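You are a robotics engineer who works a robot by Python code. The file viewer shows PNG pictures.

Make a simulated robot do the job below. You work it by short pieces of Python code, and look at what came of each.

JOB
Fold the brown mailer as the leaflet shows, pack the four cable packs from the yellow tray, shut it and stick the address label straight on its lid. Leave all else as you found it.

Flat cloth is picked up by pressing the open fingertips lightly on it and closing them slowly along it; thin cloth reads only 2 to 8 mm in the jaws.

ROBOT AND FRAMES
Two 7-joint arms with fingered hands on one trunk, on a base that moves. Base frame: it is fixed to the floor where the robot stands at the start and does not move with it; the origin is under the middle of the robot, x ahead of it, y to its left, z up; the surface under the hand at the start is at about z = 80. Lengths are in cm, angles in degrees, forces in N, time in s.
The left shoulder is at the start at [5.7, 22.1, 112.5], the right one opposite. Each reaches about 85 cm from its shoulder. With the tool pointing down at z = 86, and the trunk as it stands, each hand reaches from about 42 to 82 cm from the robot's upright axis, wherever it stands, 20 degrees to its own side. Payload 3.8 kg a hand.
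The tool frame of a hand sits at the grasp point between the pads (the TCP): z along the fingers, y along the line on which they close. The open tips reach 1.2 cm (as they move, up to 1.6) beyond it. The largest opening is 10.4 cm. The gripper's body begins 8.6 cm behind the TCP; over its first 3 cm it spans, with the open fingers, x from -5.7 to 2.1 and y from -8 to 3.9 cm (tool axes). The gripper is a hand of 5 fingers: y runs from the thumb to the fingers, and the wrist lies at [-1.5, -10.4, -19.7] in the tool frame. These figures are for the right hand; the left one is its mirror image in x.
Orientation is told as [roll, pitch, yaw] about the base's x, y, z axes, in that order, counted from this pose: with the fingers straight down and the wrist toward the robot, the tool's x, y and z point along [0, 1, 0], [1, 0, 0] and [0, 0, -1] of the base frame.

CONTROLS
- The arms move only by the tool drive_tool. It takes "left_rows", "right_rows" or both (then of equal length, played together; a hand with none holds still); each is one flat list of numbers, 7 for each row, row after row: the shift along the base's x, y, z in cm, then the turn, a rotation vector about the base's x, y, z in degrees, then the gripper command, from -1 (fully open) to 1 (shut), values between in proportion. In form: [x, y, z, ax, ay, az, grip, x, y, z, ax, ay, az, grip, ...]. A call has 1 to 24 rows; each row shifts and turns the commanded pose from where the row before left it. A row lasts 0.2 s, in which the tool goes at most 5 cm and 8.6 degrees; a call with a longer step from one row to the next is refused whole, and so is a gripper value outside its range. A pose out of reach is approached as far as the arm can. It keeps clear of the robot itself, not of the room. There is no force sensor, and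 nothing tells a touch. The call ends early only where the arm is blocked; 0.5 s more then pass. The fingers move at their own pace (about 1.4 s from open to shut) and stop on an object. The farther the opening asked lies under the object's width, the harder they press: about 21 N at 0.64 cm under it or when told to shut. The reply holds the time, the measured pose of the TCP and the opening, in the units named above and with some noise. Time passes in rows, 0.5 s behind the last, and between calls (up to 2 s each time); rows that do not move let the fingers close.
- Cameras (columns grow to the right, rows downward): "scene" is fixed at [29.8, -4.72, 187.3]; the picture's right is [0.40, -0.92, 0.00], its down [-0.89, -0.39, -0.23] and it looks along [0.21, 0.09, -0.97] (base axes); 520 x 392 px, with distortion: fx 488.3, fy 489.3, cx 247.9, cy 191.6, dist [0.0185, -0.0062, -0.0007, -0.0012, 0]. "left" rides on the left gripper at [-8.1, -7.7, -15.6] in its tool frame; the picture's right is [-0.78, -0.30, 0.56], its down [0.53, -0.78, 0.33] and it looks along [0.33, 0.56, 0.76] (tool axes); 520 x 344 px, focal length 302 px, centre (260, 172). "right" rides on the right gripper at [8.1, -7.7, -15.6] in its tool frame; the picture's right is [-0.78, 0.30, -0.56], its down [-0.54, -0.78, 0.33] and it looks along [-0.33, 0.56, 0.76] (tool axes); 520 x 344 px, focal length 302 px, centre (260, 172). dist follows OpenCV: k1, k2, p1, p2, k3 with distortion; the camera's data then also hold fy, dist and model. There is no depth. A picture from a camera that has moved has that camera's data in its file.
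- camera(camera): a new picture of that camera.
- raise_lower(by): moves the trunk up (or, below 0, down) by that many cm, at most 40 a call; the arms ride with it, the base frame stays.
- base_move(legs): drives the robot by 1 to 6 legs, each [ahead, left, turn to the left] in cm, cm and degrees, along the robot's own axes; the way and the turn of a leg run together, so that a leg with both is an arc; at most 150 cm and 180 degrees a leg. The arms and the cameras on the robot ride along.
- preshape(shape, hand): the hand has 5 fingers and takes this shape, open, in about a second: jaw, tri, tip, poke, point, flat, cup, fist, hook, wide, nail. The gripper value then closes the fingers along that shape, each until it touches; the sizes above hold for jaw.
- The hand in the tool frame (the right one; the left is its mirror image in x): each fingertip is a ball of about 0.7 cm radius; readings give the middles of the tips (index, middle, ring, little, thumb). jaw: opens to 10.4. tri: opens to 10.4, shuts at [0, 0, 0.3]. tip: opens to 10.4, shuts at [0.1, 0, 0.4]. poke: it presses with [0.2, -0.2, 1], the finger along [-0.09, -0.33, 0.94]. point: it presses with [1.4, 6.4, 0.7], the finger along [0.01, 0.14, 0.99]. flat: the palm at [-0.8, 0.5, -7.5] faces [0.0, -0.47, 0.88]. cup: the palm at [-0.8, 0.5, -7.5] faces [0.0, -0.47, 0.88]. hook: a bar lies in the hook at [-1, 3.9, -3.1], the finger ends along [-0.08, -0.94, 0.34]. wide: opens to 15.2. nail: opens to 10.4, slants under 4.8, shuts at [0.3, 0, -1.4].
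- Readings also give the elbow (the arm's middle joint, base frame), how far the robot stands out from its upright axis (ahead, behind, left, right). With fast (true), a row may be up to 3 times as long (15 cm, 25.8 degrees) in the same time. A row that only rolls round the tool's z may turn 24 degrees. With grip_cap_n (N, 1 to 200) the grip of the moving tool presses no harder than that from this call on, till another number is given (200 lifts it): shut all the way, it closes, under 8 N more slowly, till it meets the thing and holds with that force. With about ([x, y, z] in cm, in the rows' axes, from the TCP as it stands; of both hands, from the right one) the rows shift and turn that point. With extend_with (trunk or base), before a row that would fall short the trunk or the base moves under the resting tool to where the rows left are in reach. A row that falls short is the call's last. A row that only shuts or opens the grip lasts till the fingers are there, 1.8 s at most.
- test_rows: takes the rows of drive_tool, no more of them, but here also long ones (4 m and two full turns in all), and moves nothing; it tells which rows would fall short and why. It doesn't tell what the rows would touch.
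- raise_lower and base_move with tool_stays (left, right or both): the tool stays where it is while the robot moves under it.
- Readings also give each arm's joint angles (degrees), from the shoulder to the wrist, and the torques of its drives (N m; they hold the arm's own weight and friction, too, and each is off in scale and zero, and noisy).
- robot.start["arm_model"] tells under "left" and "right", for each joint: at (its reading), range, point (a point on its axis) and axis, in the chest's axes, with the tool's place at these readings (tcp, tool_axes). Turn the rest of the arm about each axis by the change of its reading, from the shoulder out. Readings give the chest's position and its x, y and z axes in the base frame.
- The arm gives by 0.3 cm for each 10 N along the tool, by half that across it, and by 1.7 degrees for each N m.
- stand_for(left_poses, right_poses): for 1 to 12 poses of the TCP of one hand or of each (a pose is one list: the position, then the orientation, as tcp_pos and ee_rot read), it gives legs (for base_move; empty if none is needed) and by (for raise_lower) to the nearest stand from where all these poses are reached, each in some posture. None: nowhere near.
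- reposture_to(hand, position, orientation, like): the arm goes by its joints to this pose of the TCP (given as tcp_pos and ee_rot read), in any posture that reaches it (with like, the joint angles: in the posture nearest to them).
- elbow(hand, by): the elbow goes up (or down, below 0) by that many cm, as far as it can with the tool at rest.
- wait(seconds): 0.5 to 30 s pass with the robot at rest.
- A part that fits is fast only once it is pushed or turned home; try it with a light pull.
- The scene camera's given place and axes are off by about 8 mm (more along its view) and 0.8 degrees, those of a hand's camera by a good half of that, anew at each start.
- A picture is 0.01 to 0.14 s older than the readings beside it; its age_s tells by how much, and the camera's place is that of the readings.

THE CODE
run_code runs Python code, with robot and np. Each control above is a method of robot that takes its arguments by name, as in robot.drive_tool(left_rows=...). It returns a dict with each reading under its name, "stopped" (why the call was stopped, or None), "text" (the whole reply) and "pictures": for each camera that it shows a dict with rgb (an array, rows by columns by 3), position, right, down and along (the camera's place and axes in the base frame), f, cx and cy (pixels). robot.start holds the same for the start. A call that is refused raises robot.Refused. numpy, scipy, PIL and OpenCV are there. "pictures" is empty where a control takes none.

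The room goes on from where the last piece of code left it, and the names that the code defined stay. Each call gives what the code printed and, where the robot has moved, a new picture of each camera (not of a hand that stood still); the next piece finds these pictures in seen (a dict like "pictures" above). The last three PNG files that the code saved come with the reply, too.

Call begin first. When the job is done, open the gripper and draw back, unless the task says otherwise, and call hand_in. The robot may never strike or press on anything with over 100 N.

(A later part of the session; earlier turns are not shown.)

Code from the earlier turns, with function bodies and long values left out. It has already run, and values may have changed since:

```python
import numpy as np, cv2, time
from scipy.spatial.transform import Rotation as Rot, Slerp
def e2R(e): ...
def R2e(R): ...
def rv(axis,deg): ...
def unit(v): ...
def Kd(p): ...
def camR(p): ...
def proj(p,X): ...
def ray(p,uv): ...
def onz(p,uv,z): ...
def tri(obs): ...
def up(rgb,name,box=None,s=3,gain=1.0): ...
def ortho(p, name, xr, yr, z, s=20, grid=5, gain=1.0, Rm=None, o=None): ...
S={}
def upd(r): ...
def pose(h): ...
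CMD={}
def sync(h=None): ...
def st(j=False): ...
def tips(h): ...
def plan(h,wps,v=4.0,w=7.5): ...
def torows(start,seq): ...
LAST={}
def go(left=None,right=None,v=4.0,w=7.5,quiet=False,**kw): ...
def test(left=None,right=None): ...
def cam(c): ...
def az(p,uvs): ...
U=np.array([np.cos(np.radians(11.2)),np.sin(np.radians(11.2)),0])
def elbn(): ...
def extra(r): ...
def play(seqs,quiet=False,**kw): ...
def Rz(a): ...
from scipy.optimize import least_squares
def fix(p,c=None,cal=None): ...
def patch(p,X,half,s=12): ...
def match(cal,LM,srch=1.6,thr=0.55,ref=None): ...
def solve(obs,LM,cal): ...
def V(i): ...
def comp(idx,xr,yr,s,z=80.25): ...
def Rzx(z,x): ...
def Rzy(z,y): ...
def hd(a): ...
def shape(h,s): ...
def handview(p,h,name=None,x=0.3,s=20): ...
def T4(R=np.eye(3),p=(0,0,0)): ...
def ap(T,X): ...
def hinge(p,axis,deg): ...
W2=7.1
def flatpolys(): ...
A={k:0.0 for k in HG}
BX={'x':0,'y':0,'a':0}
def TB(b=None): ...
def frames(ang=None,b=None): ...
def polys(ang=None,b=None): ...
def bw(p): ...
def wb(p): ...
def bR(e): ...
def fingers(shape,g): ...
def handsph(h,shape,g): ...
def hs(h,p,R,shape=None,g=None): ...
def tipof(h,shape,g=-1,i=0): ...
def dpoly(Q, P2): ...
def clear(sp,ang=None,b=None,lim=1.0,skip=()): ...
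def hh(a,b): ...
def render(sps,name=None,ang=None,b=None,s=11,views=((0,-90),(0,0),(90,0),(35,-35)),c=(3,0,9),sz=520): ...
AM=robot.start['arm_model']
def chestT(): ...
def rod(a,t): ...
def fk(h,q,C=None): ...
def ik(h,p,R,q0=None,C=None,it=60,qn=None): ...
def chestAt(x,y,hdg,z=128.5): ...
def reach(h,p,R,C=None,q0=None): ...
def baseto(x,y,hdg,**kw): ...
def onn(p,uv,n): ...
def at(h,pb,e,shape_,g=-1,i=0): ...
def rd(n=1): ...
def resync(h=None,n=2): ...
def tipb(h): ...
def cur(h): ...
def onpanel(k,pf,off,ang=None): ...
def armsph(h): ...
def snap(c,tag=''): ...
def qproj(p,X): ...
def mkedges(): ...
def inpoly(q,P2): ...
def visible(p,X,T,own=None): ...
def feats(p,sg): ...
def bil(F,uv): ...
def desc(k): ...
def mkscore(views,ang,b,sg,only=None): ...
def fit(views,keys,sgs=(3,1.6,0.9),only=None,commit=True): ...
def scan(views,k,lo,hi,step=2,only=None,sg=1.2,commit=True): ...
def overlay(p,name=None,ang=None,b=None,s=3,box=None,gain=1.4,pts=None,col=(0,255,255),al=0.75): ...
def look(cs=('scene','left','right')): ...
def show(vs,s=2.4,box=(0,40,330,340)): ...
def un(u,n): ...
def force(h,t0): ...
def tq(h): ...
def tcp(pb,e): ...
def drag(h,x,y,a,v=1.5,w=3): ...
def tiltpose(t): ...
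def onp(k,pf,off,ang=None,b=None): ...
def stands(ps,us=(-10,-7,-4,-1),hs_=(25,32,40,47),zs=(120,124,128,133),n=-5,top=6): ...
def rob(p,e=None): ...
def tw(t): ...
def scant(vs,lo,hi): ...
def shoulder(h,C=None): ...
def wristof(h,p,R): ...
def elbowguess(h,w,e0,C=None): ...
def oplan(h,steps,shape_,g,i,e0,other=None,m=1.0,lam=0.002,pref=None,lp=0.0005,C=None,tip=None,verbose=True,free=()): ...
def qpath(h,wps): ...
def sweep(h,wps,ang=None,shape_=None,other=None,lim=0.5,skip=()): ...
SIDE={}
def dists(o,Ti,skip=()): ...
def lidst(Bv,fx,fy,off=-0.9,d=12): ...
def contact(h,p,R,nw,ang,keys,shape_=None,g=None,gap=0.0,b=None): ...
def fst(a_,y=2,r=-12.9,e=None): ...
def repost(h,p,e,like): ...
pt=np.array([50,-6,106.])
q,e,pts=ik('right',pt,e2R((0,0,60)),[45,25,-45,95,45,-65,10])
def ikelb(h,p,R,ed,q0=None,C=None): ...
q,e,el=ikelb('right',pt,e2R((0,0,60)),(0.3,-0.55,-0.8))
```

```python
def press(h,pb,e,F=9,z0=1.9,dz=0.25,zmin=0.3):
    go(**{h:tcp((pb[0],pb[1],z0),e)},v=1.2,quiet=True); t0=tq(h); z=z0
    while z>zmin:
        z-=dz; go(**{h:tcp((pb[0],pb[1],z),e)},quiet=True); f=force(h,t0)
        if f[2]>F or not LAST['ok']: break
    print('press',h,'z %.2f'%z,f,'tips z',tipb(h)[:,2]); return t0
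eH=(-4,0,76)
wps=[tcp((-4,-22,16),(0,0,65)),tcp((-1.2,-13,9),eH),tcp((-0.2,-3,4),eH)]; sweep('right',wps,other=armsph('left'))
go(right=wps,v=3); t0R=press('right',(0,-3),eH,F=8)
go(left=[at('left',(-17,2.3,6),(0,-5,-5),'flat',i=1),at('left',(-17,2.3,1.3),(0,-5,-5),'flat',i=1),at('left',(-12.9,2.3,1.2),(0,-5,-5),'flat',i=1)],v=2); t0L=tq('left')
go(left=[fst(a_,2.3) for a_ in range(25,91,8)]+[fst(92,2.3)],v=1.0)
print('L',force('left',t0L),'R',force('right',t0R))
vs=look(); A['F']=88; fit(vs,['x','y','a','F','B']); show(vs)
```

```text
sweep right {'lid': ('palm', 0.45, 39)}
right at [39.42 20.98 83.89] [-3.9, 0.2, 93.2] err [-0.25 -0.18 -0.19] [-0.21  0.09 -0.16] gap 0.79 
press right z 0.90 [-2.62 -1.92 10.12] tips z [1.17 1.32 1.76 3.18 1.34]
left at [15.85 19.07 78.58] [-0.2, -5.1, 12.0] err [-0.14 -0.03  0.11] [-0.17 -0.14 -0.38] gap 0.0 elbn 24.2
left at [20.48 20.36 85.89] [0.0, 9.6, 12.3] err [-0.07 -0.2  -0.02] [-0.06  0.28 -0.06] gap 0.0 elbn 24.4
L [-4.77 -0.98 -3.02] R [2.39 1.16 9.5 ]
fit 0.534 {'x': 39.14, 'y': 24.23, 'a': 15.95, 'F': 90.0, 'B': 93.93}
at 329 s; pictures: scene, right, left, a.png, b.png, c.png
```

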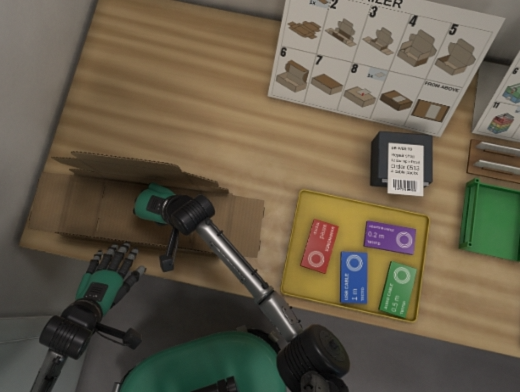

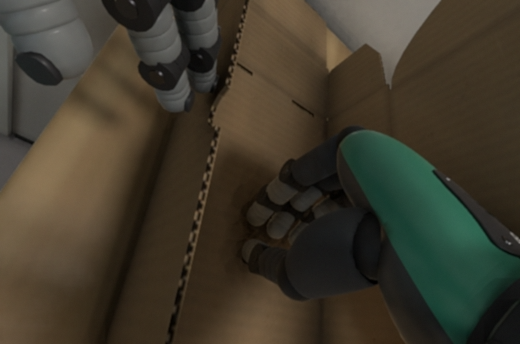

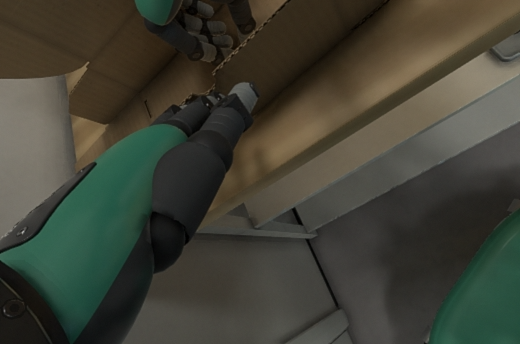

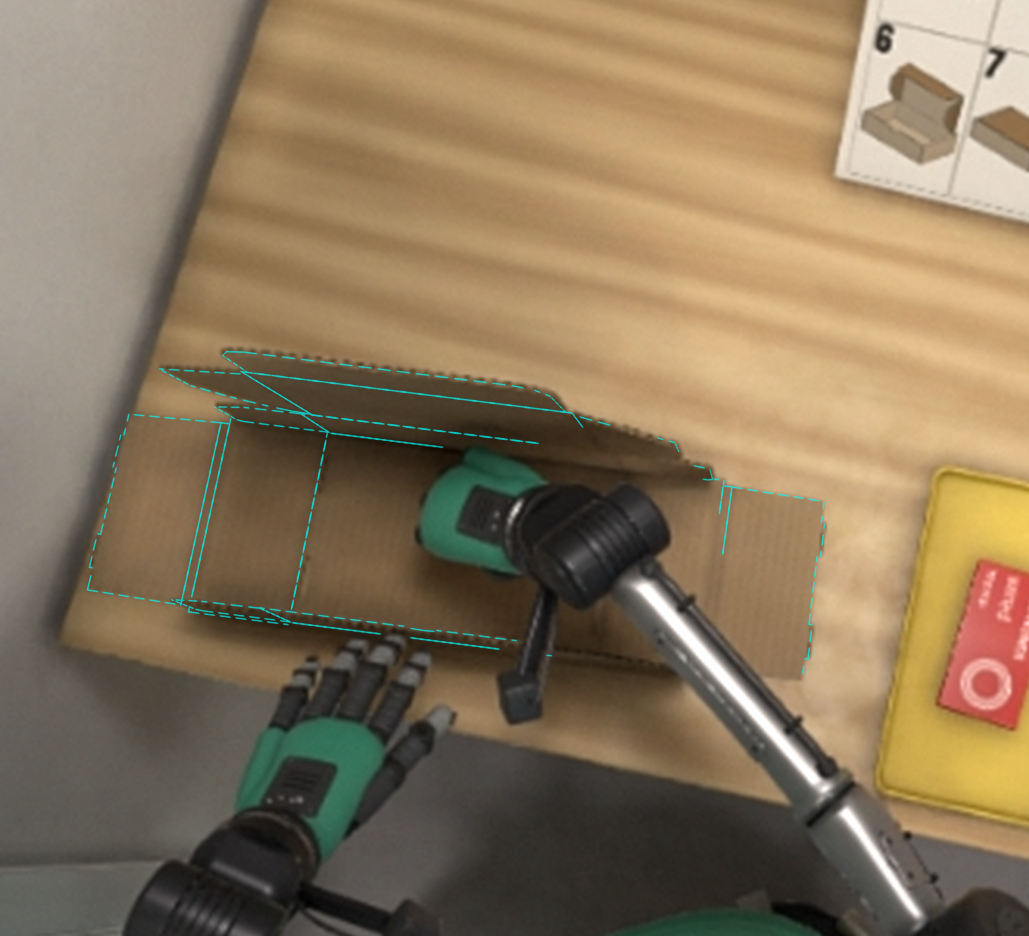

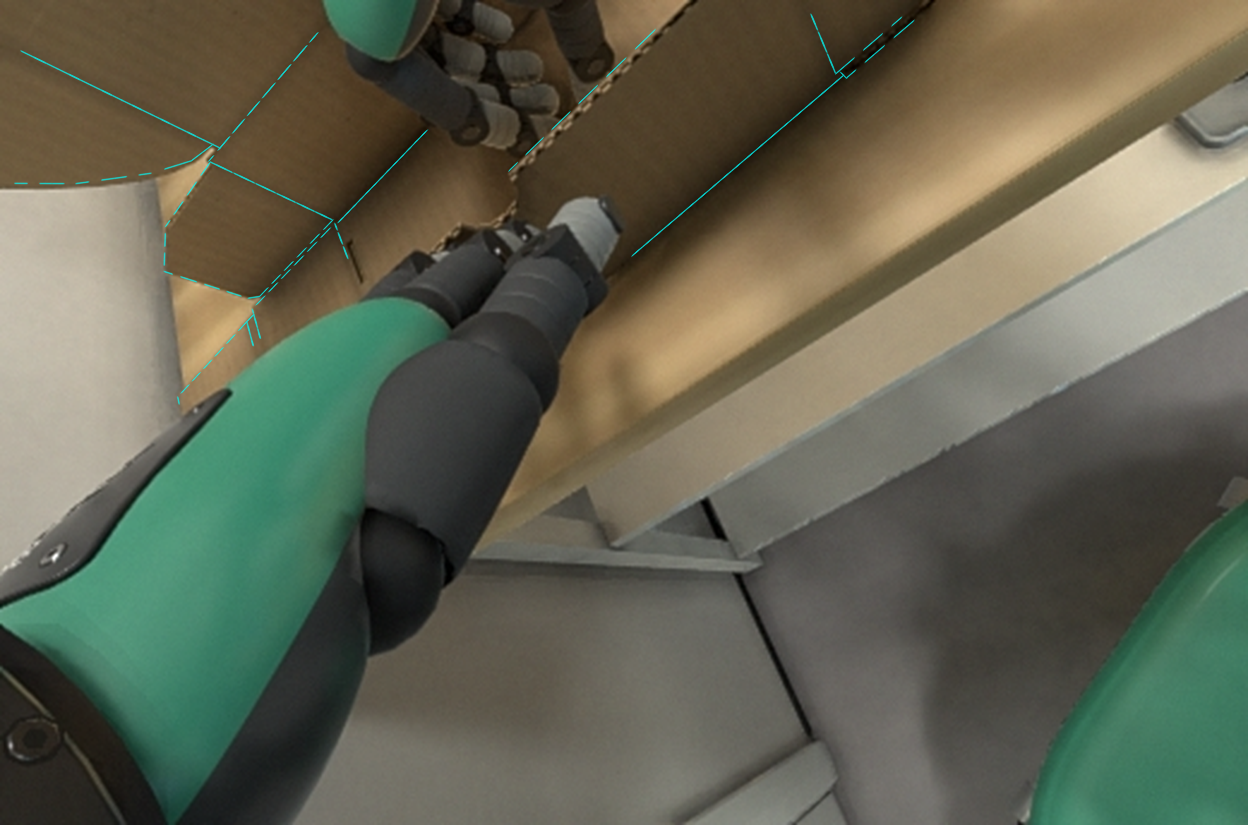

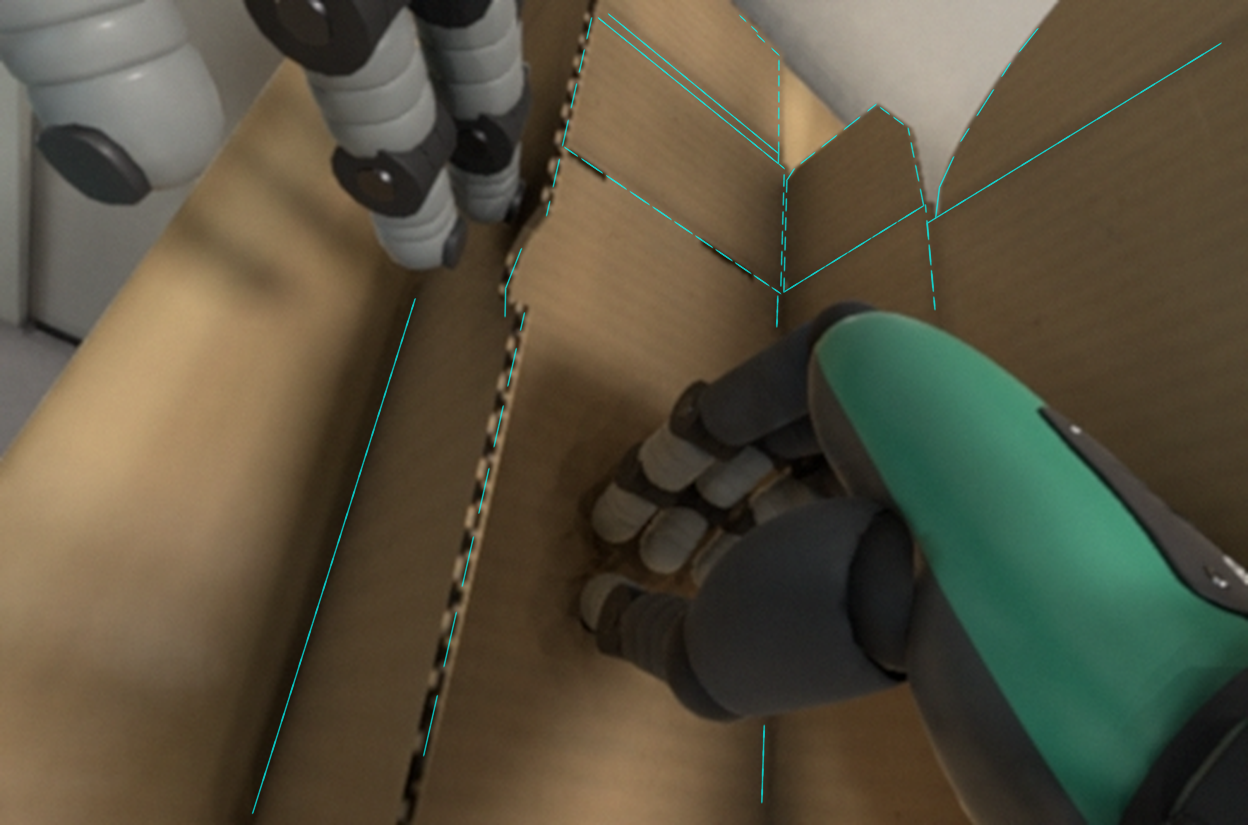

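```python
for f in(118,122,126): print(f,clear(hs('right',*pose('right')),{'F':f},lim=1.5,skip=('base',)))
go(left=[fst(a_,2.3) for a_ in (98,105,112,118,122)],v=0.8)
vs=look(); A['F']=119; fit(vs,['x','y','a','F'],sgs=(1.6,0.9)); overlay(vs[2],'a.png',s=2); rd(2)
go(left=[fst(a_,2.3) for a_ in (112,100,88,76,68)],v=1.2); rd(2)
vs=look(); scan(vs,'F',70,100); fit(vs,['x','y','a','F','B'],sgs=(1.6,0.9)); overlay(vs[2],'b.png',s=2)
```

```text
118 {'F': ('thumb1', 0.92), 'B': ('little1', 1.34), 'lid': ('palm', 0.93), 'table': ('index3', 0.38)}
122 {'F': ('thumb1', 0.5), 'B': ('little1', 1.34), 'lid': ('palm', 0.93), 'table': ('index3', 0.38)}
126 {'F': ('thumb1', 0.17), 'B': ('little1', 1.34), 'lid': ('palm', 0.93), 'table': ('index3', 0.38)}
left at [23.69 21.89 86.75] [-0.3, 16.2, 10.6] err [ 0.1  -0.11  0.01] [-0.29 -0.03 -0.26] gap 0.0 elbn 24.7
fit 0.544 {'x': 39.14, 'y': 24.26, 'a': 15.91, 'F': 120.78}
left at [18.52 20.54 84.06] [0.1, 3.9, 10.7] err [ 0.05 -0.04 -0.05] [ 0.08  0.09 -0.22] gap 0.0 elbn 25.4
scan F [(86.0, 0.68), (82.0, 0.66), (76.0, 0.6)]
fit 0.537 {'x': 39.18, 'y': 24.19, 'a': 15.93, 'F': 84.91, 'B': 93.86}
at 335 s; pictures: scene, left, a.png, b.png
```

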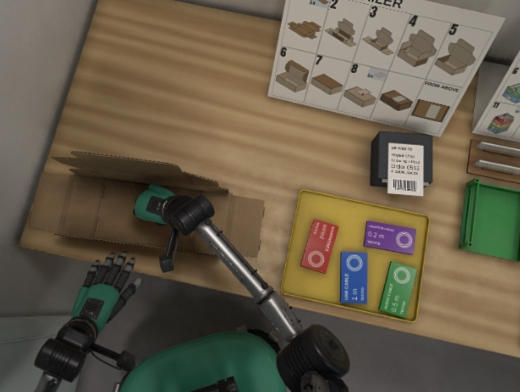

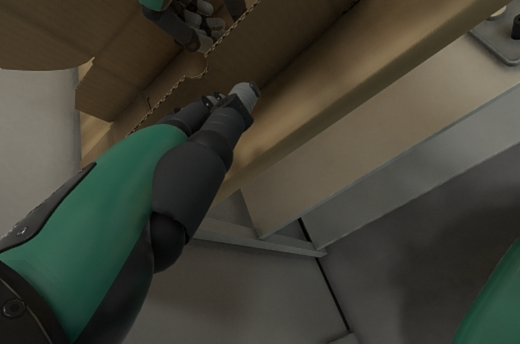

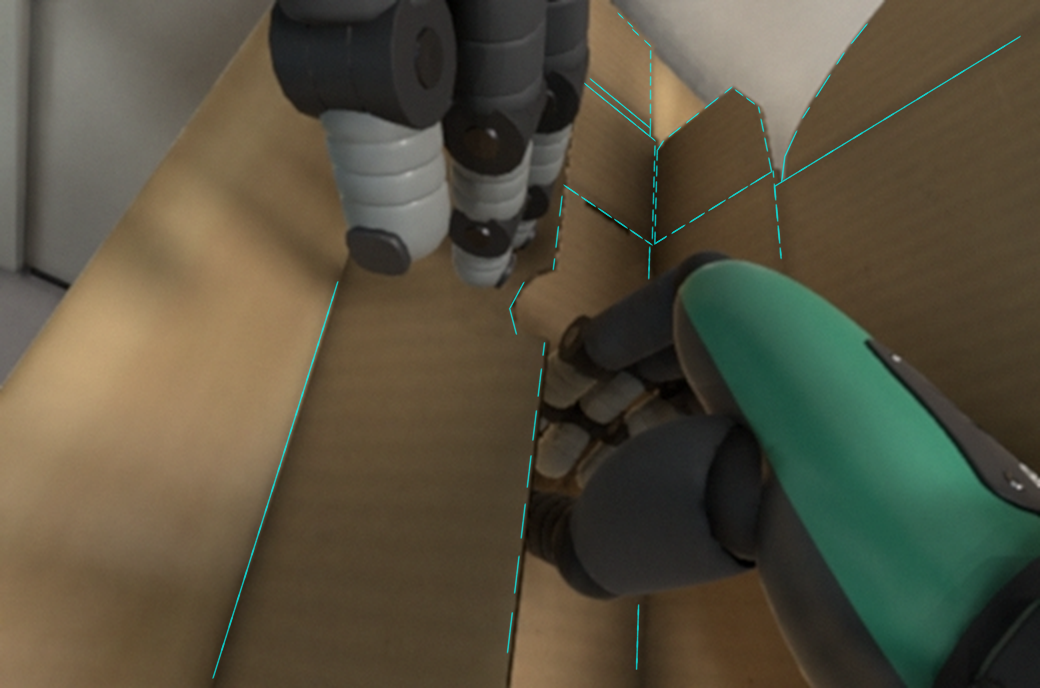

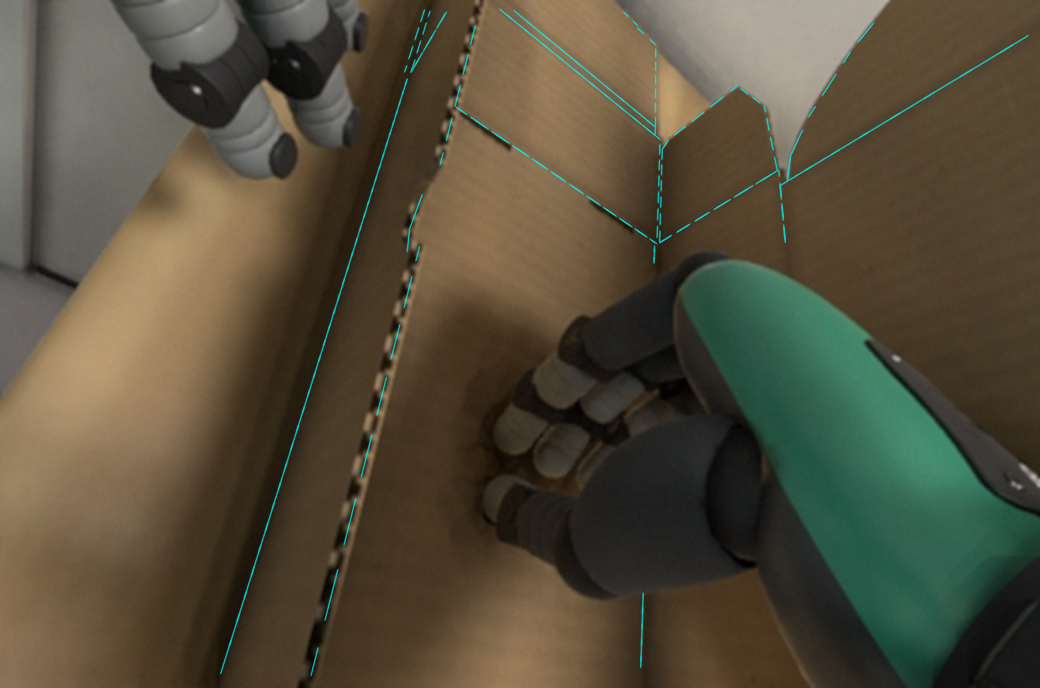

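```python
go(left=[fst(a_,2.3) for a_ in (80,92,104,112,118,122,124.5)],v=1.0); rd(2)
go(left=[fst(a_,2.3) for a_ in (112,100,88,76,68)],v=1.2); rd(2)
vs=look(); fit(vs,['x','y','a','F','B'],sgs=(1.6,0.9))
def bst(B_,y=4,r=21.5):
    an={'B':B_,'lid':-2}; return at('left',onp('lid',(r,y),0.85,an),(0,-10,-5),'flat',i=1),an
oR=armsph('right')
for B_ in(98,90,80,70,60):
    (p,R),an=bst(B_,y=6); print(B_,reach('left',p,R),clear(hs('left',p,R),an),hh(hs('left',p,R),oR))
```

```text
left at [23.83 21.89 86.76] [-0.1, 16.7, 10.8] err [-0.03 -0.14  0.02] [-0.09 -0.06 -0.1 ] gap 0.0 elbn 24.2
left at [18.49 20.39 84.05] [0.1, 3.6, 11.0] err [-0.02 -0.12 -0.06] [ 0.14 -0.21  0.06] gap 0.0 elbn 25.2
fit 0.535 {'x': 39.21, 'y': 24.14, 'a': 15.59, 'F': 89.99, 'B': 93.27}
98 e 0.0 q [ 21.  15. -34.  98.  18. -59.   8.] elb [-14.  24. 102.] n 26 {'lid': ('middle3', 0.01)} ('thumb3', 'palm', 4.47)
90 e 0.0 q [ 24.  13. -35.  93.  18. -58.   7.] elb [-12.  24. 103.] n 26 {'lid': ('middle3', 0.01)} ('thumb3', 'palm', 4.72)
80 e 0.0 q [ 28.  10. -35.  87.  18. -56.   6.] elb [-10.  24. 104.] n 25 {'lid': ('middle3', 0.01)} ('thumb3', 'palm', 4.78)
70 e 0.0 q [ 32.   7. -35.  79.  19. -54.   5.] elb [ -7.  24. 105.] n 25 {'lid': ('middle3', 0.01)} ('thumb3', 'palm', 4.51)
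60 e 0.0 q [ 36.   4. -36.  70.  20. -50.   3.] elb [ -5.  24. 106.] n 24 {'lid': ('middle3', 0.01)} ('thumb2', 'palm', 4.59)
at 342 s; pictures: scene
```

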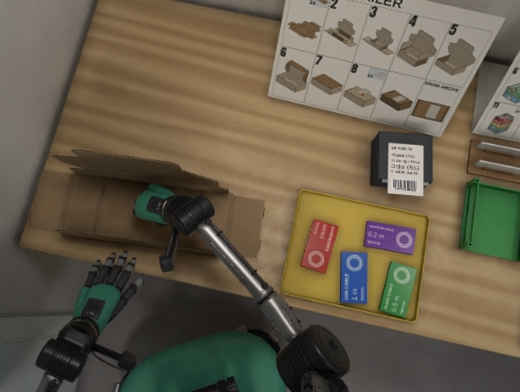

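```python
wps=[at('left',(-11,6,11),(0,0,-5),'flat',i=1),bst(104,6)[0]]; sweep('left',wps,other=oR); go(left=wps,v=2.5)
def nudge(Bv,n=2):
    go(left=[bst(b_,6)[0] for b_ in list(range(96,Bv,-6))+[Bv]],v=1.2,quiet=True); rd(n)
    vs=look(); fit(vs,['B','lid'],sgs=(1.6,0.9),commit=False) if False else None
    go(left=bst(102,6)[0],v=1.2,quiet=True); rd(2); vs=look(); scan(vs,'B',78,96,1); fit(vs,['x','y','a','B','lid','F'],sgs=(1.2,0.9)); return vs
vs=nudge(72); overlay(vs[2],'a.png',s=2)
```

```text
sweep left {}
left at [30.79 27.41 90.22] [-0.1, -9.8, 10.4] err [ 0.06 -0.37 -0.14] [-0.13  0.18 -0.2 ] gap 0.0 elbn 26.6
scan B [(79.0, 0.59), (96.0, 0.35), (90.0, 0.3)]
fit 0.560 {'x': 39.34, 'y': 24.25, 'a': 15.7, 'B': 80.62, 'lid': -1.35, 'F': 91.61}
at 351 s; pictures: scene, left, a.png
```

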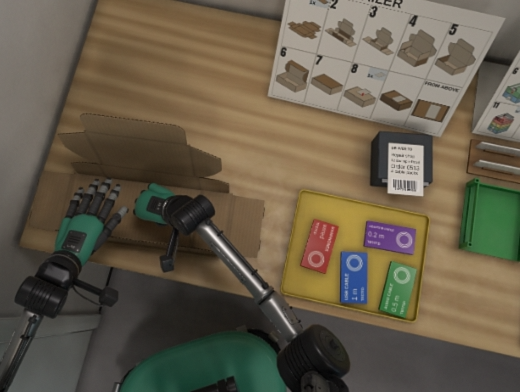

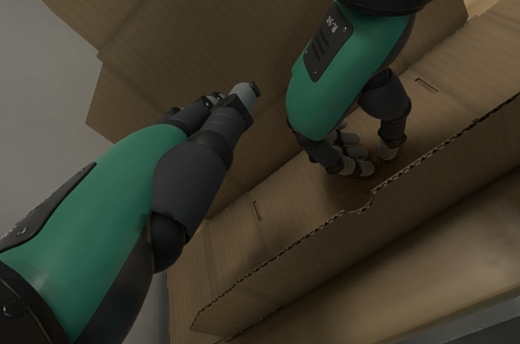

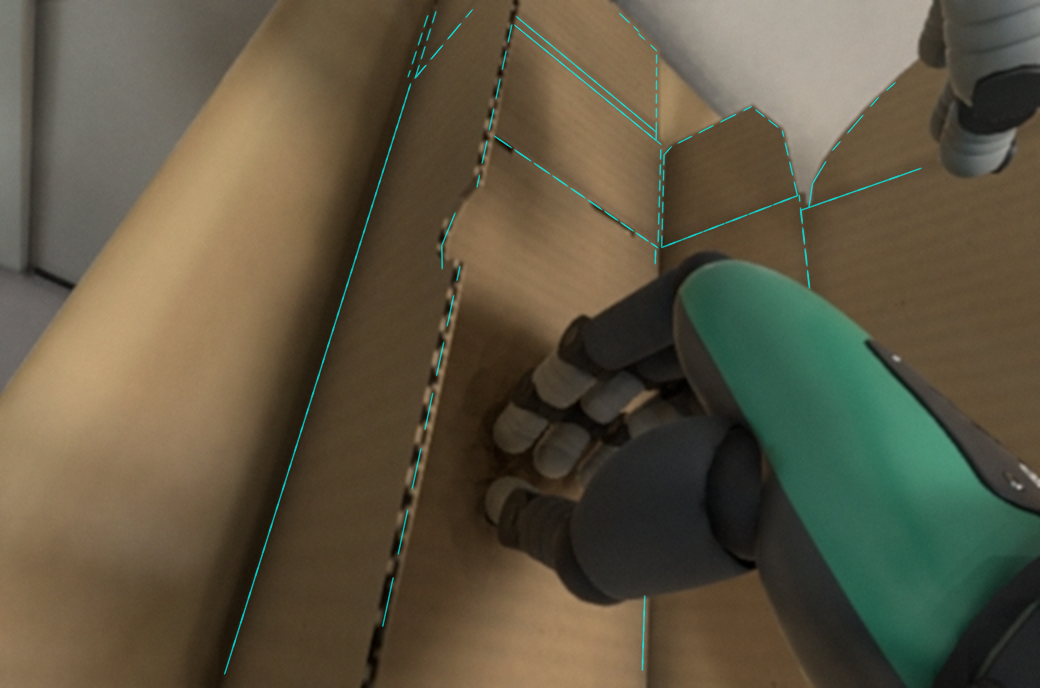

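```python
go(left=at('left',(-6,7,16),(0,0,-5),'flat',i=1),v=3)
go(right=[tcp((0,-3,4),eH),tcp((-0.5,-14,10),eH),tcp((0,-26,14),(0,0,70))],v=2.5)
shape('left','jaw'); shape('right','flat')
eS=(0,-3,-8); gS=-0.3
wps=[tcp((-5.6,-1,12),eS)+(gS,),tcp((-5.6,-1,1.9),eS)]; sweep('left',wps,skip=('base',))
print(clear(hs('left',*tcp((-5.6,-1,1.0),eS),'jaw',gS),{'B':125,'lid':8},lim=3))
wp3=[]
for B_,fy,e in((72,-6,(-36,-18,116)),(90,-6,(-38,-16,124)),(100,-6,(-38,-16,126)),(108,-6,(-38,-14,128)),(116,-6,(-36,-12,130)),(122,-6,(-34,-10,132))):
    an={'B':B_,'lid':6 if B_>85 else 0,'dR':12}; pb=onp('lid',(21,fy),-0.9,an); p,R=at('right',pb,e,'flat',i=1); nw=frames(an)['lid'][:3,2]
    p,inf=contact('right',p,R,nw,an,['lid','dR','eBR','B']); wp3.append((p,R)); print(B_,inf,clear(hs('right',p,R),an),'d %.0f'%np.linalg.norm(wristof('right',p,R)-shoulder('right')))
```

```text
left at [21.23 26.16 94.04] [0.2, -0.3, 10.6] err [-0.17 -0.14 -0.15] [ 0.25 -0.26 -0.1 ] gap 0.0 elbn 32.2
right at [46.32 -0.9  94.14] [0.2, -0.1, 85.3] err [-0.05 -0.12  0.06] [ 0.12  0.19 -0.4 ] gap 0.93 
sweep left {}
{'base': ('middle3', -0.17), 'F': ('thumb1', 0.9), 'B': ('middle1', 2.58), 'lid': ('palm', 0.74), 'tuck': ('wrist', -0.28), 'table': ('thumb3', -0.15)}
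72 ('dR', 'thumb3', np.float64(-1.8), array([ 17.8, -12.6])) {'lid': ('index2', 0.18), 'dR': ('thumb3', -0.03)} d 64
90 ('dR', 'thumb3', np.float64(-1.85), array([ 18.9, -13. ])) {'lid': ('index3', 0.39), 'dR': ('thumb3', -0.01)} d 61
100 ('dR', 'thumb3', np.float64(-1.9), array([ 19.3, -13. ])) {'lid': ('index3', 0.35), 'dR': ('thumb3', -0.03)} d 60
108 ('dR', 'thumb3', np.float64(-1.75), array([ 19.7, -13.2])) {'lid': ('index3', 0.21), 'dR': ('thumb3', -0.03)} d 58
116 ('lid', 'index3', np.float64(-1.45), array([20.8, -8.1])) {'lid': ('index3', -0.02), 'dR': ('thumb3', 0.01)} d 57
122 ('lid', 'index3', np.float64(-1.35), array([20.9, -8.2])) {'lid': ('index3', -0.0), 'dR': ('thumb3', 0.33)} d 57
at 357 s; pictures: scene, right, left
```

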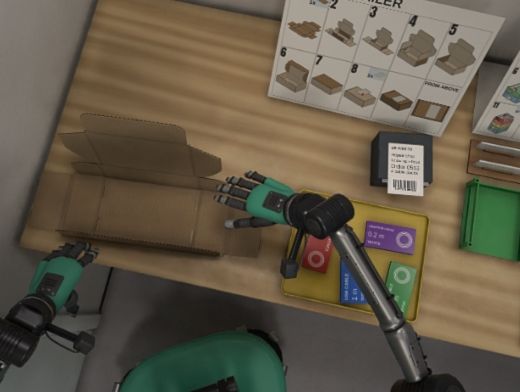

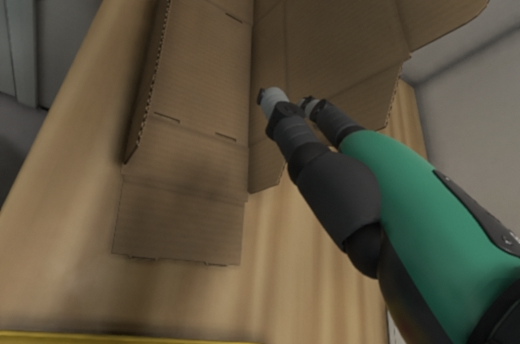

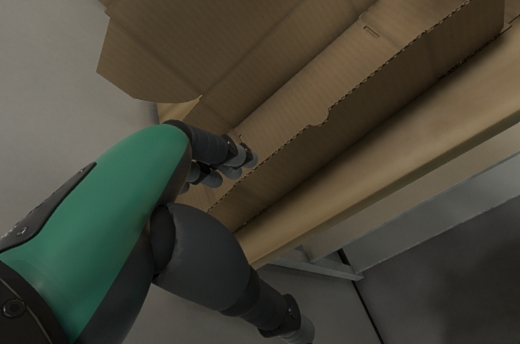

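```python
def lowelb(h='left',nmax=25):
    for i in range(3):
        if elbn()<nmax: break
        r=upd(robot.elbow(hand=h,by=-2.5))
        if extra(r): print(extra(r)); break
    print('elbn',elbn(),S['left_joint angles'])
go(left=tcp((-9,0,14),(0,0,-8))+(gS,)); lowelb()
go(right=(CMD['right'][0]-U*5+[0,0,2],None),left=(CMD['left'][0]-U*3,None))
rb=un(-2,-5); baseto(rb[0],rb[1],40); resync()
vs=look(); fit(vs,['x','y','a','B','F'],sgs=(1.6,0.9))
eS=(0,1.5,-8)
wps=[tcp((-7,-1,12),eS)+(gS,),tcp((-7,-1,3),eS)]; sweep('left',wps,skip=('base',)); go(left=wps,v=2.5)
t0L=press('left',(-7,-1),eS,F=7)
oL=armsph('left'); wp3=[]
for B_,fy,e in((72,-6,(-36,-18,116)),(90,-6,(-38,-16,124)),(100,-6,(-38,-16,126)),(108,-6,(-38,-14,128)),(115,-6,(-36,-12,130)),(119,-6,(-35,-11,131)),(123,-6,(-34,-10,132))):
    an={'B':B_,'lid':5 if B_>85 else 0,'dR':12}; pb=onp('lid',(21,fy),-0.9,an); p,R=at('right',pb,e,'flat',i=1); nw=frames(an)['lid'][:3,2]
    p,inf=contact('right',p,R,nw,an,['lid','dR','eBR','B']); wp3.append((p,R)); print(B_,'d %.0f'%np.linalg.norm(wristof('right',p,R)-shoulder('right')),hh(hs('right',p,R),oL),clear(cur('left'),an,skip=('base',)))
pre=[at('right',(14,-22,15),(-15,-10,90),'flat',i=1),at('right',(15,-12,13),(-30,-16,108),'flat',i=1)]
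sweep('right',pre+wp3[:1],other=oL); qpath('right',pre+wp3); r=test(right=pre+wp3)
```

```text
left at [30.88 21.63 94.04] [0.1, 0.0, 7.6] err [ 0.21 -0.19 -0.04] [ 0.1   0.01 -0.1 ] gap 6.93 elbn 27.9
elbn 23.0 [23.0, 7.5, -36.6, 103.6, 14.5, -78.9, 8.8]
left at [27.88 20.86 94.16] [0.1, -0.1, 7.6] err [ 0.15 -0.37  0.08] [ 0.11 -0.09 -0.1 ] gap 6.72 elbn 24.9
right at [41.6  -1.77 96.26] [0.1, 0.2, 85.4] err [ 0.13 -0.02  0.18] [-0.19  0.12 -0.3 ] gap 0.0 
[] None [-1.01, -5.24, 40.3] elbn 25.2
fit 0.546 {'x': 39.44, 'y': 24.25, 'a': 15.49, 'B': 80.96, 'F': 91.1}
sweep left {}
left at [32.91 21.27 83.17] [0.0, 1.5, 7.5] err [-0.05 -0.15  0.09] [-0.   -0.    0.01] gap 6.72 elbn 23.8
press left z 0.90 [ 0.47 -0.75  9.02] tips z [1.02 1.03 1.35 2.69 1.16]
72 d 59 ('index3', 'index1', 14.92) {'table': ('middle3', -0.31)}
90 d 57 ('index3', 'index1', 11.42) {'table': ('middle3', -0.31)}
100 d 55 ('index3', 'index1', 9.6) {'table': ('middle3', -0.31)}
108 d 54 ('index3', 'index1', 8.05) {'table': ('middle3', -0.31)}
115 d 53 ('index3', 'index1', 6.73) {'table': ('middle3', -0.31)}
119 d 52 ('middle3', 'index1', 5.88) {'table': ('middle3', -0.31)}
123 d 52 ('middle3', 'index1', 5.03) {'table': ('middle3', -0.31)}
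sweep right {}
right qmin [  -5.   24.  -15.   48.   73.  -74. -127.    0.  -43.] qmax [ 35.  50.   4. 112.  92. -65. -39.   0. -25.]
every row is in reach
right fingertips at the last pose, as now bent (base frame): [[41.9, 16.3, 91.7], [42.0, 18.4, 93.1], [43.8, 19.1, 94.4], [46.6, 18.7, 96.2], [42.9, 11.0, 91.5]]
at 368 s; pictures: scene, right, left
```

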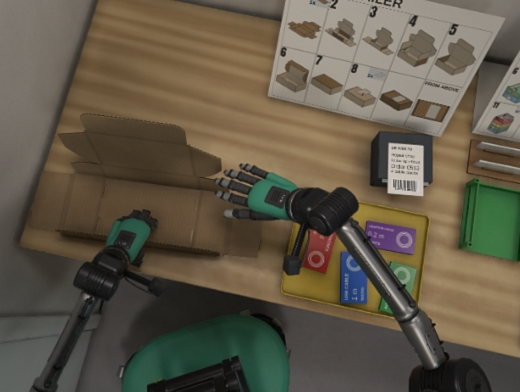

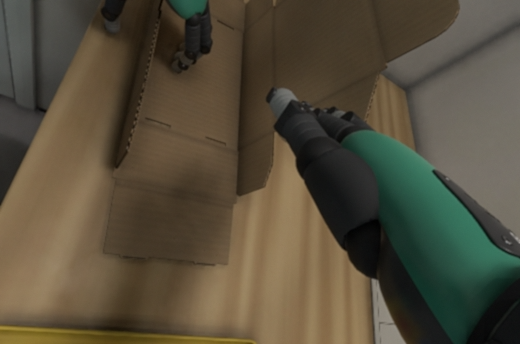

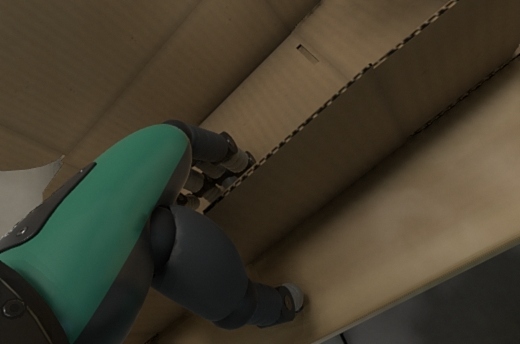

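```python
go(right=pre+wp3[:1],v=3)
def pushB(k):
    go(right=wp3[1:k+1],v=1.2,w=4,quiet=True); rd(1)
    vs=look(); a0=dict(A); A.update(B=[72,90,100,108,115,119,123][k],lid=5,dR=10); fit(vs,['B','lid','dR'],sgs=(1.6,0.9)); A.update(a0)
    go(right=wp3[k-1::-1],v=1.5,w=4,quiet=True); rd(2)
    vs=look(); A.update(lid=0,dR=4); scan(vs,'B',76,94,1); fit(vs,['x','y','a','B','lid','dR'],sgs=(1.2,0.9)); return vs
vs=pushB(4)
```

```text
right at [61.17 15.12 87.26] [-36.3, -18.1, 131.5] err [ 0.24 -0.13  0.02] [ 0.26 -0.15 -0.08] gap 0.0 
fit 0.511 {'B': 116.33, 'lid': 3.18, 'dR': 8.15}
scan B [(94.0, 0.52), (86.0, 0.37), (80.0, 0.25)]
fit 0.518 {'x': 39.4, 'y': 24.25, 'a': 15.33, 'B': 92.22, 'lid': 3.48, 'dR': 10.72}
at 379 s; pictures: scene, right
```

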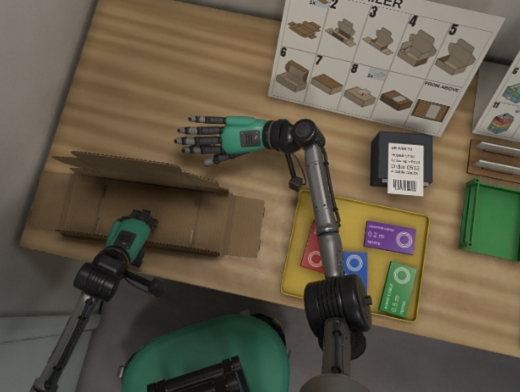

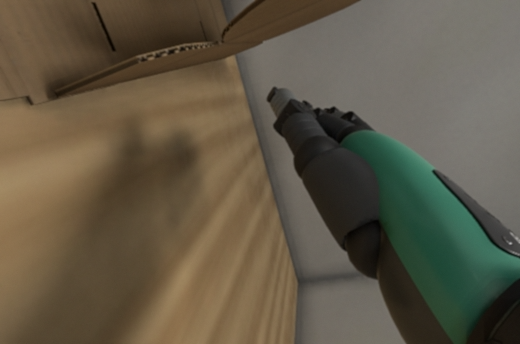

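```python
A.update(B=93,lid=1,dR=4)
def earsteps(k,angs,hgt=3.2,r=5.4,an0=None):
    sx=-1 if k[1]=='F' else 1; sy=1 if k[2]=='L' else -1; out=[]
    for a_ in angs:
        an=dict(an0 or {}); an[k]=max(a_,A[k]); off=-0.85
        pb=onp(k,(sx*(W2+hgt),sy*(10.95+r)),off,dict(an,**{k:a_})); out.append((pb,an))
    return out
SIDE.clear(); SIDE.update(eBR=-1)
angs=[-15,0,20,40,60,80,100,115,130]
for sh in('point','poke'):
    print(sh); wpe=oplan('right',earsteps('eBR',angs),sh,-1,0,(0,-40,115) if sh=='point' else (0,-20,120),other=oL,m=0.9,lam=0.002)
```

```text
point
0 [  9.1 -15.9   3.5] [ -9. -23. 101.] c 0.14 worst index2-eBR 1.50 d 60 flex 80 other 16.1
1 [  7.8 -16.3   3.4] [ -4. -23. 101.] c 0.09 worst index2-eBR 0.24 d 60 flex 83 other 15.6
2 [  5.9 -16.3   3.3] [ -4. -23. 101.] c 0.00 worst index3-eBR 0.01 d 58 flex 83 other 14.6
3 [  4.1 -15.6   3.2] [ -4. -23. 101.] c 0.00 worst index3-eBR 0.01 d 57 flex 81 other 13.2
4 [  2.7 -14.4   3.1] [ -4. -23. 101.] c 0.00 worst index3-eBR 0.01 d 56 flex 79 other 11.5
5 [  1.8 -12.7   3.1] [ -4. -23. 101.] c 0.00 worst index3-eBR 0.01 d 55 flex 76 other 9.6
6 [  1.5 -10.8   3. ] [ -4. -23. 101.] c 0.00 worst index3-eBR 0.01 d 55 flex 73 other 7.8
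7 [ 1.7 -9.4  3.1] [ -3. -27.  98.] c 0.05 worst ring1-dR 0.86 d 56 flex 71 other 6.6
8 [ 2.3 -8.1  3.1] [ -1. -33.  96.] c 0.06 worst ring1-dR 0.86 d 57 flex 70 other 5.8
poke
0 [  9.1 -15.9   3.5] [ -2. -16. 111.] c 0.02 worst index1-dR 0.89 d 59 flex 83 other 14.6
1 [  7.8 -16.3   3.4] [ 12. -20.  96.] c 0.79 worst index2-eBR 0.36 d 60 flex 83 other 15.0
2 [  5.9 -16.3   3.3] [ 18. -24.  91.] c 0.12 worst index2-eBR 0.51 d 60 flex 84 other 14.2
3 [  4.1 -15.6   3.2] [ 23. -33.  84.] c 0.27 worst index1-dR 0.73 d 60 flex 82 other 13.2
4 [  2.7 -14.4   3.1] [ 26. -39.  78.] c 0.15 worst middle1-dR 0.81 d 59 flex 76 other 11.5
5 [  1.8 -12.7   3.1] [ 18. -42.  69.] c 0.60 worst middle1-eBR 0.64 d 54 flex 52 other 9.6
6 [  1.5 -10.8   3. ] [  7. -44.  65.] c 0.83 worst middle1-eBR 0.45 d 50 flex 32 other 7.8
7 [ 1.7 -9.4  3.1] [ -9. -46.  73.] c 0.49 worst middle1-eBR 0.59 d 49 flex 26 other 6.4
8 [ 2.3 -8.1  3.1] [-18. -47.  77.] c 0.10 worst middle1-eBR 0.79 d 50 flex 27 other 5.4
at 379 s; pictures: none, as the robot has not moved
```

```python
go(right=[at('right',(15,-14,13),(-25,-14,104),'flat',i=1),at('right',(13,-21,12),(-8,-10,95),'flat',i=1)],v=3); shape('right','point')
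wpe=oplan('right',earsteps('eBR',[-18,0,15,30,45,60,75,90,105,118,130]),'point',-1,0,(-4,-25,101),other=oL,m=0.9,lam=0.002,verbose=False)
pre=[at('right',(10,-19,7),(-6,-22,100),'point')]; sweep('right',pre+wpe[:1],other=oL); test(right=pre+wpe)
go(right=pre+wpe[:1],v=2.5); go(right=wpe[1:8],v=0.9)
vs=look(); A['eBR']=90; fit(vs,['x','y','a','B','eBR'],sgs=(1.6,0.9)); overlay(vs[2],'a.png',s=2); overlay(vs[1],'b.png',s=2)
```

```text
right at [60.37 -2.64 88.29] [-8.1, -10.1, 110.4] err [ 0.13 -0.27  0.06] [ 0.13 -0.06  0.05] gap 0.0 
sweep right {}
every row is in reach
right fingertips at the last pose, as now bent (base frame): [[43.8, 16.9, 83.4], [49.1, 9.3, 84.2], [50.7, 9.3, 84.4], [51.8, 9.7, 84.4], [44.8, 12.9, 83.9]]
right at [56.46  6.64 81.3 ] [-5.9, -22.6, 114.1] err [ 0.17 -0.03  0.04] [0.17 0.22 0.09] gap 0.0 
right at [47.74  8.21 80.89] [-2.2, -22.6, 114.4] err [ 0.08 -0.32  0.15] [-0.04  0.04  0.01] gap 0.0 
fit 0.524 {'x': 39.2, 'y': 24.24, 'a': 15.33, 'B': 91.45, 'eBR': 91.24}
at 387 s; pictures: scene, right, a.png, b.png
```

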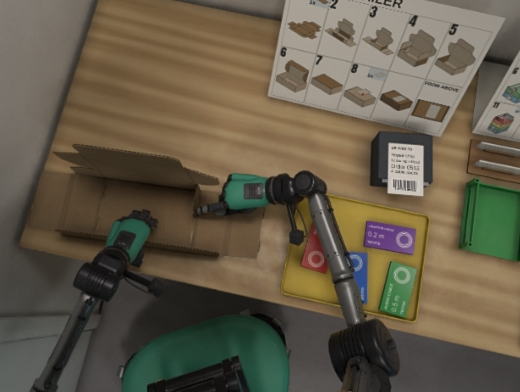

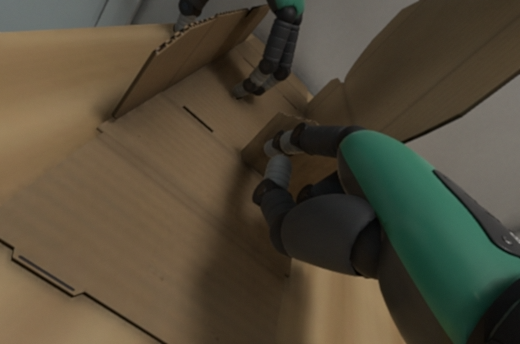

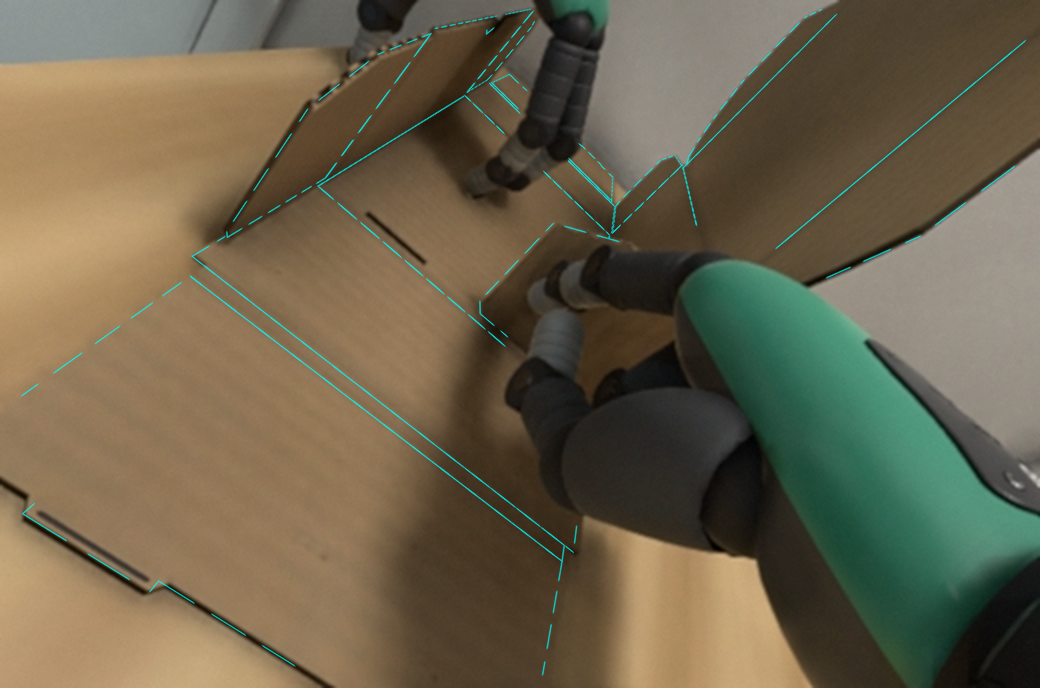

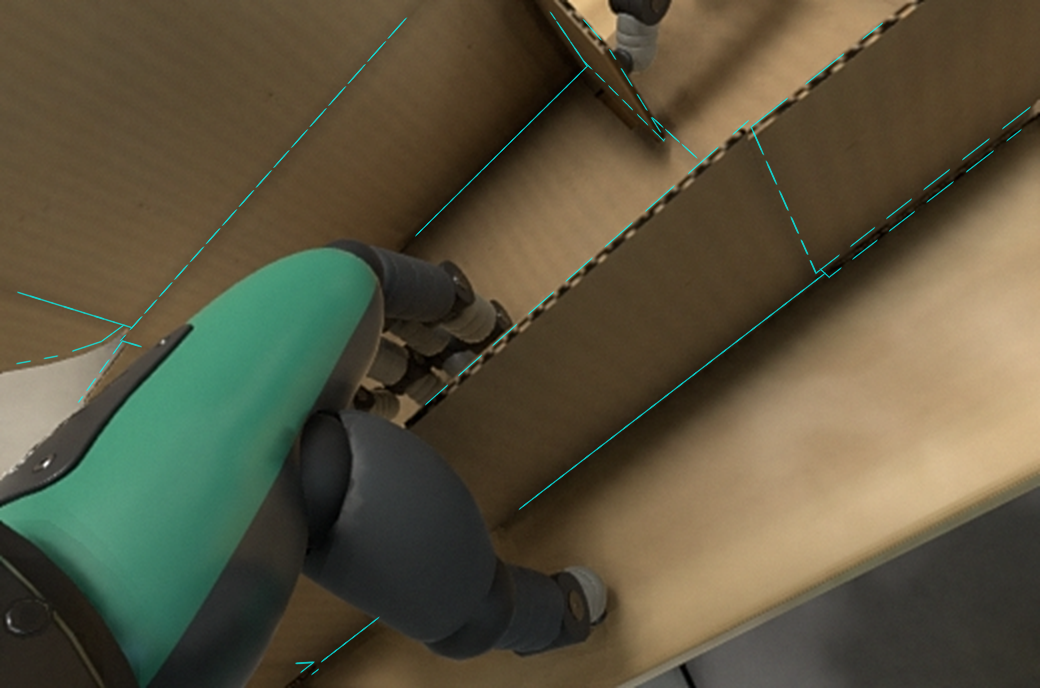

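```python
def earfin(h,k,angs,e0,other,n=3,back=(112,95,75,60)):
    SIDE.clear(); SIDE[k]=-1; a0=A[k]; A[k]=0
    w=oplan(h,earsteps(k,list(angs)+list(back)),'point',-1,0,e0,other=other,m=0.9,lam=0.002,verbose=False)
    go(**{h:w[:len(angs)]},v=0.9,quiet=True); vs=look(); A[k]=angs[-1]; fit(vs,[k],sgs=(1.6,0.9),only={k}); rd(n)
    go(**{h:w[len(angs):]},v=1.2,quiet=True); rd(1); vs=look(); scan(vs,k,70,115); fit(vs,['x','y','a',k[1],k],sgs=(1.2,0.9)); return vs
vs=earfin('right','eBR',[105,118,130],R2e(Rz(-BX['a'])@CMD['right'][1]),oL); overlay(vs[2],'a.png',s=2)
```

```text
fit 0.675 {'eBR': 129.41}
scan eBR [(92.0, 0.68), (96.0, 0.63), (114.0, 0.41)]
fit 0.540 {'x': 39.25, 'y': 24.21, 'a': 15.36, 'B': 88.86, 'eBR': 91.85}
at 393 s; pictures: scene, right, a.png
```

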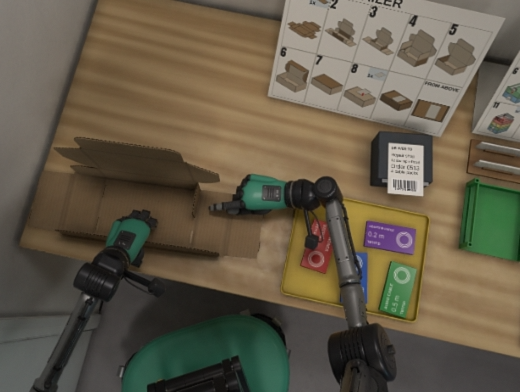

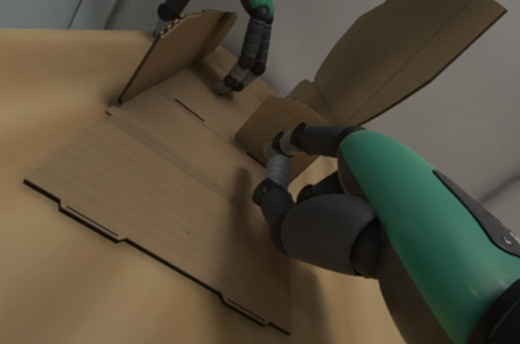

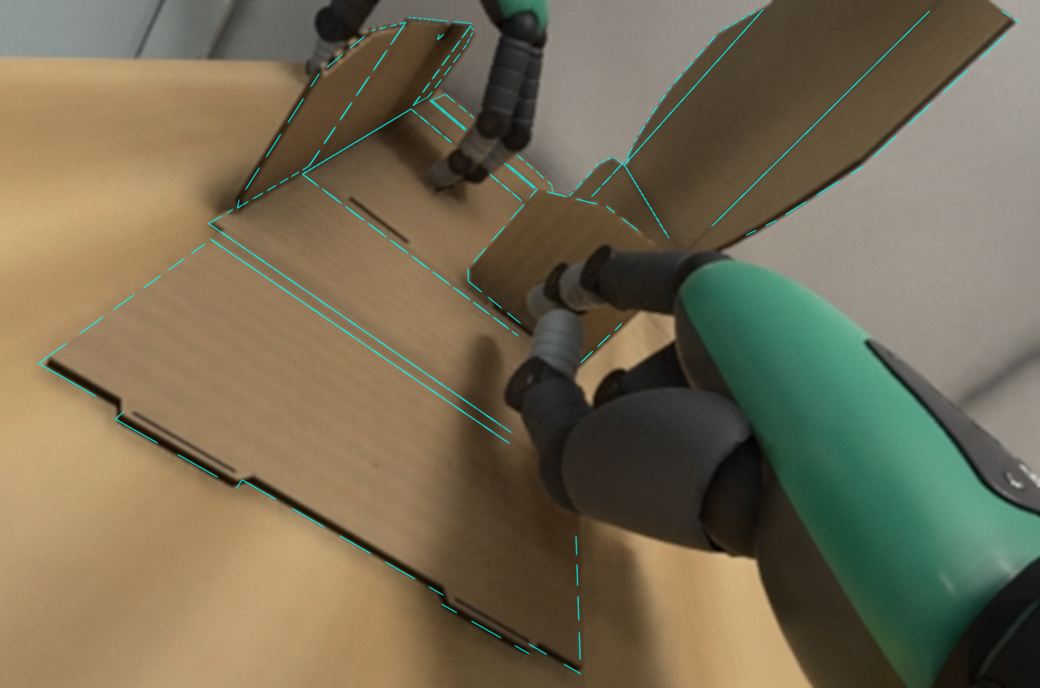

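```python
SIDE.clear(); SIDE['eFR']=-1
wpe=oplan('right',earsteps('eFR',[-18,0,15,30,45,60,75,90]),'point',-1,0,(0,-25,55),other=oL,m=0.9,lam=0.002,pref=(0,-25,65),lp=0.0003)
pre=[at('right',(0,-22,8),(0,-22,90),'point'),at('right',(-10,-23,8),(0,-22,65),'point')]
w=sweep('right',pre+wpe[:1],other=oL); qpath('right',pre+wpe); r=test(right=pre+wpe)
if not w and 'every row' in r['text']:
    go(right=pre+wpe[:1],v=2.5); go(right=wpe[1:],v=0.9)
    vs=look(); A['eFR']=90; fit(vs,['x','y','a','F','eFR'],sgs=(1.6,0.9))
    vs=earfin('right','eFR',[105,118,131],R2e(Rz(-BX['a'])@CMD['right'][1]),oL); overlay(vs[2],'a.png',s=2)
```

```text
0 [ -9.5 -15.8   3.4] [  0. -25.  61.] c 0.01 worst index3-eFR 1.64 d 38 flex 13 other 12.6
1 [ -7.9 -16.4   3.4] [  0. -25.  61.] c 0.00 worst index2-eFR 0.50 d 39 flex 11 other 13.6
2 [ -6.5 -16.4   3.3] [  0. -25.  62.] c 0.00 worst index3-eFR 0.01 d 40 flex 10 other 13.2
3 [ -5.1 -16.1   3.3] [  0. -25.  62.] c 0.00 worst index3-eFR 0.01 d 41 flex 10 other 12.6
4 [ -3.8 -15.4   3.3] [  0. -25.  63.] c 0.00 worst index3-eFR 0.01 d 42 flex 9 other 11.7
5 [ -2.8 -14.4   3.3] [  0. -25.  63.] c 0.00 worst index3-eFR 0.01 d 42 flex 8 other 10.6
6 [ -2.  -13.2   3.2] [ -0. -25.  64.] c 0.00 worst index3-eFR 0.01 d 43 flex 7 other 9.3
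7 [ -1.6 -11.8   3.2] [ -0. -25.  64.] c 0.00 worst index3-eFR 0.01 d 43 flex 6 other 8.0
sweep right {}
right qmin [-47.  17.  -2.  72.  73. -72. -95.   0. -43.] qmax [  7.  39.  19. 123.  98. -33. -66.   0. -34.]
every row is in reach
right fingertips at the last pose, as now bent (base frame): [[40.9, 12.2, 83.4], [41.5, 3.1, 85.6], [42.9, 2.4, 86.0], [44.0, 2.0, 86.3], [39.7, 8.3, 84.5]]
right at [34.26  0.55 80.79] [-0.1, -24.7, 76.4] err [ 0.03 -0.02 -0.  ] [-0.24 -0.04  0.06] gap 0.0 
right at [41.03  6.16 80.71] [-0.2, -25.1, 79.0] err [ 0.   -0.39  0.09] [-0.06 -0.15  0.03] gap 0.0 
fit 0.557 {'x': 39.26, 'y': 24.28, 'a': 15.17, 'F': 89.68, 'eFR': 92.64}
fit 0.498 {'eFR': 131.49}
scan eFR [(96.0, 0.55), (84.0, 0.44), (70.0, 0.34)]
fit 0.570 {'x': 39.22, 'y': 24.3, 'a': 15.26, 'F': 86.15, 'eFR': 95.45}
at 406 s; pictures: scene, right, a.png
```

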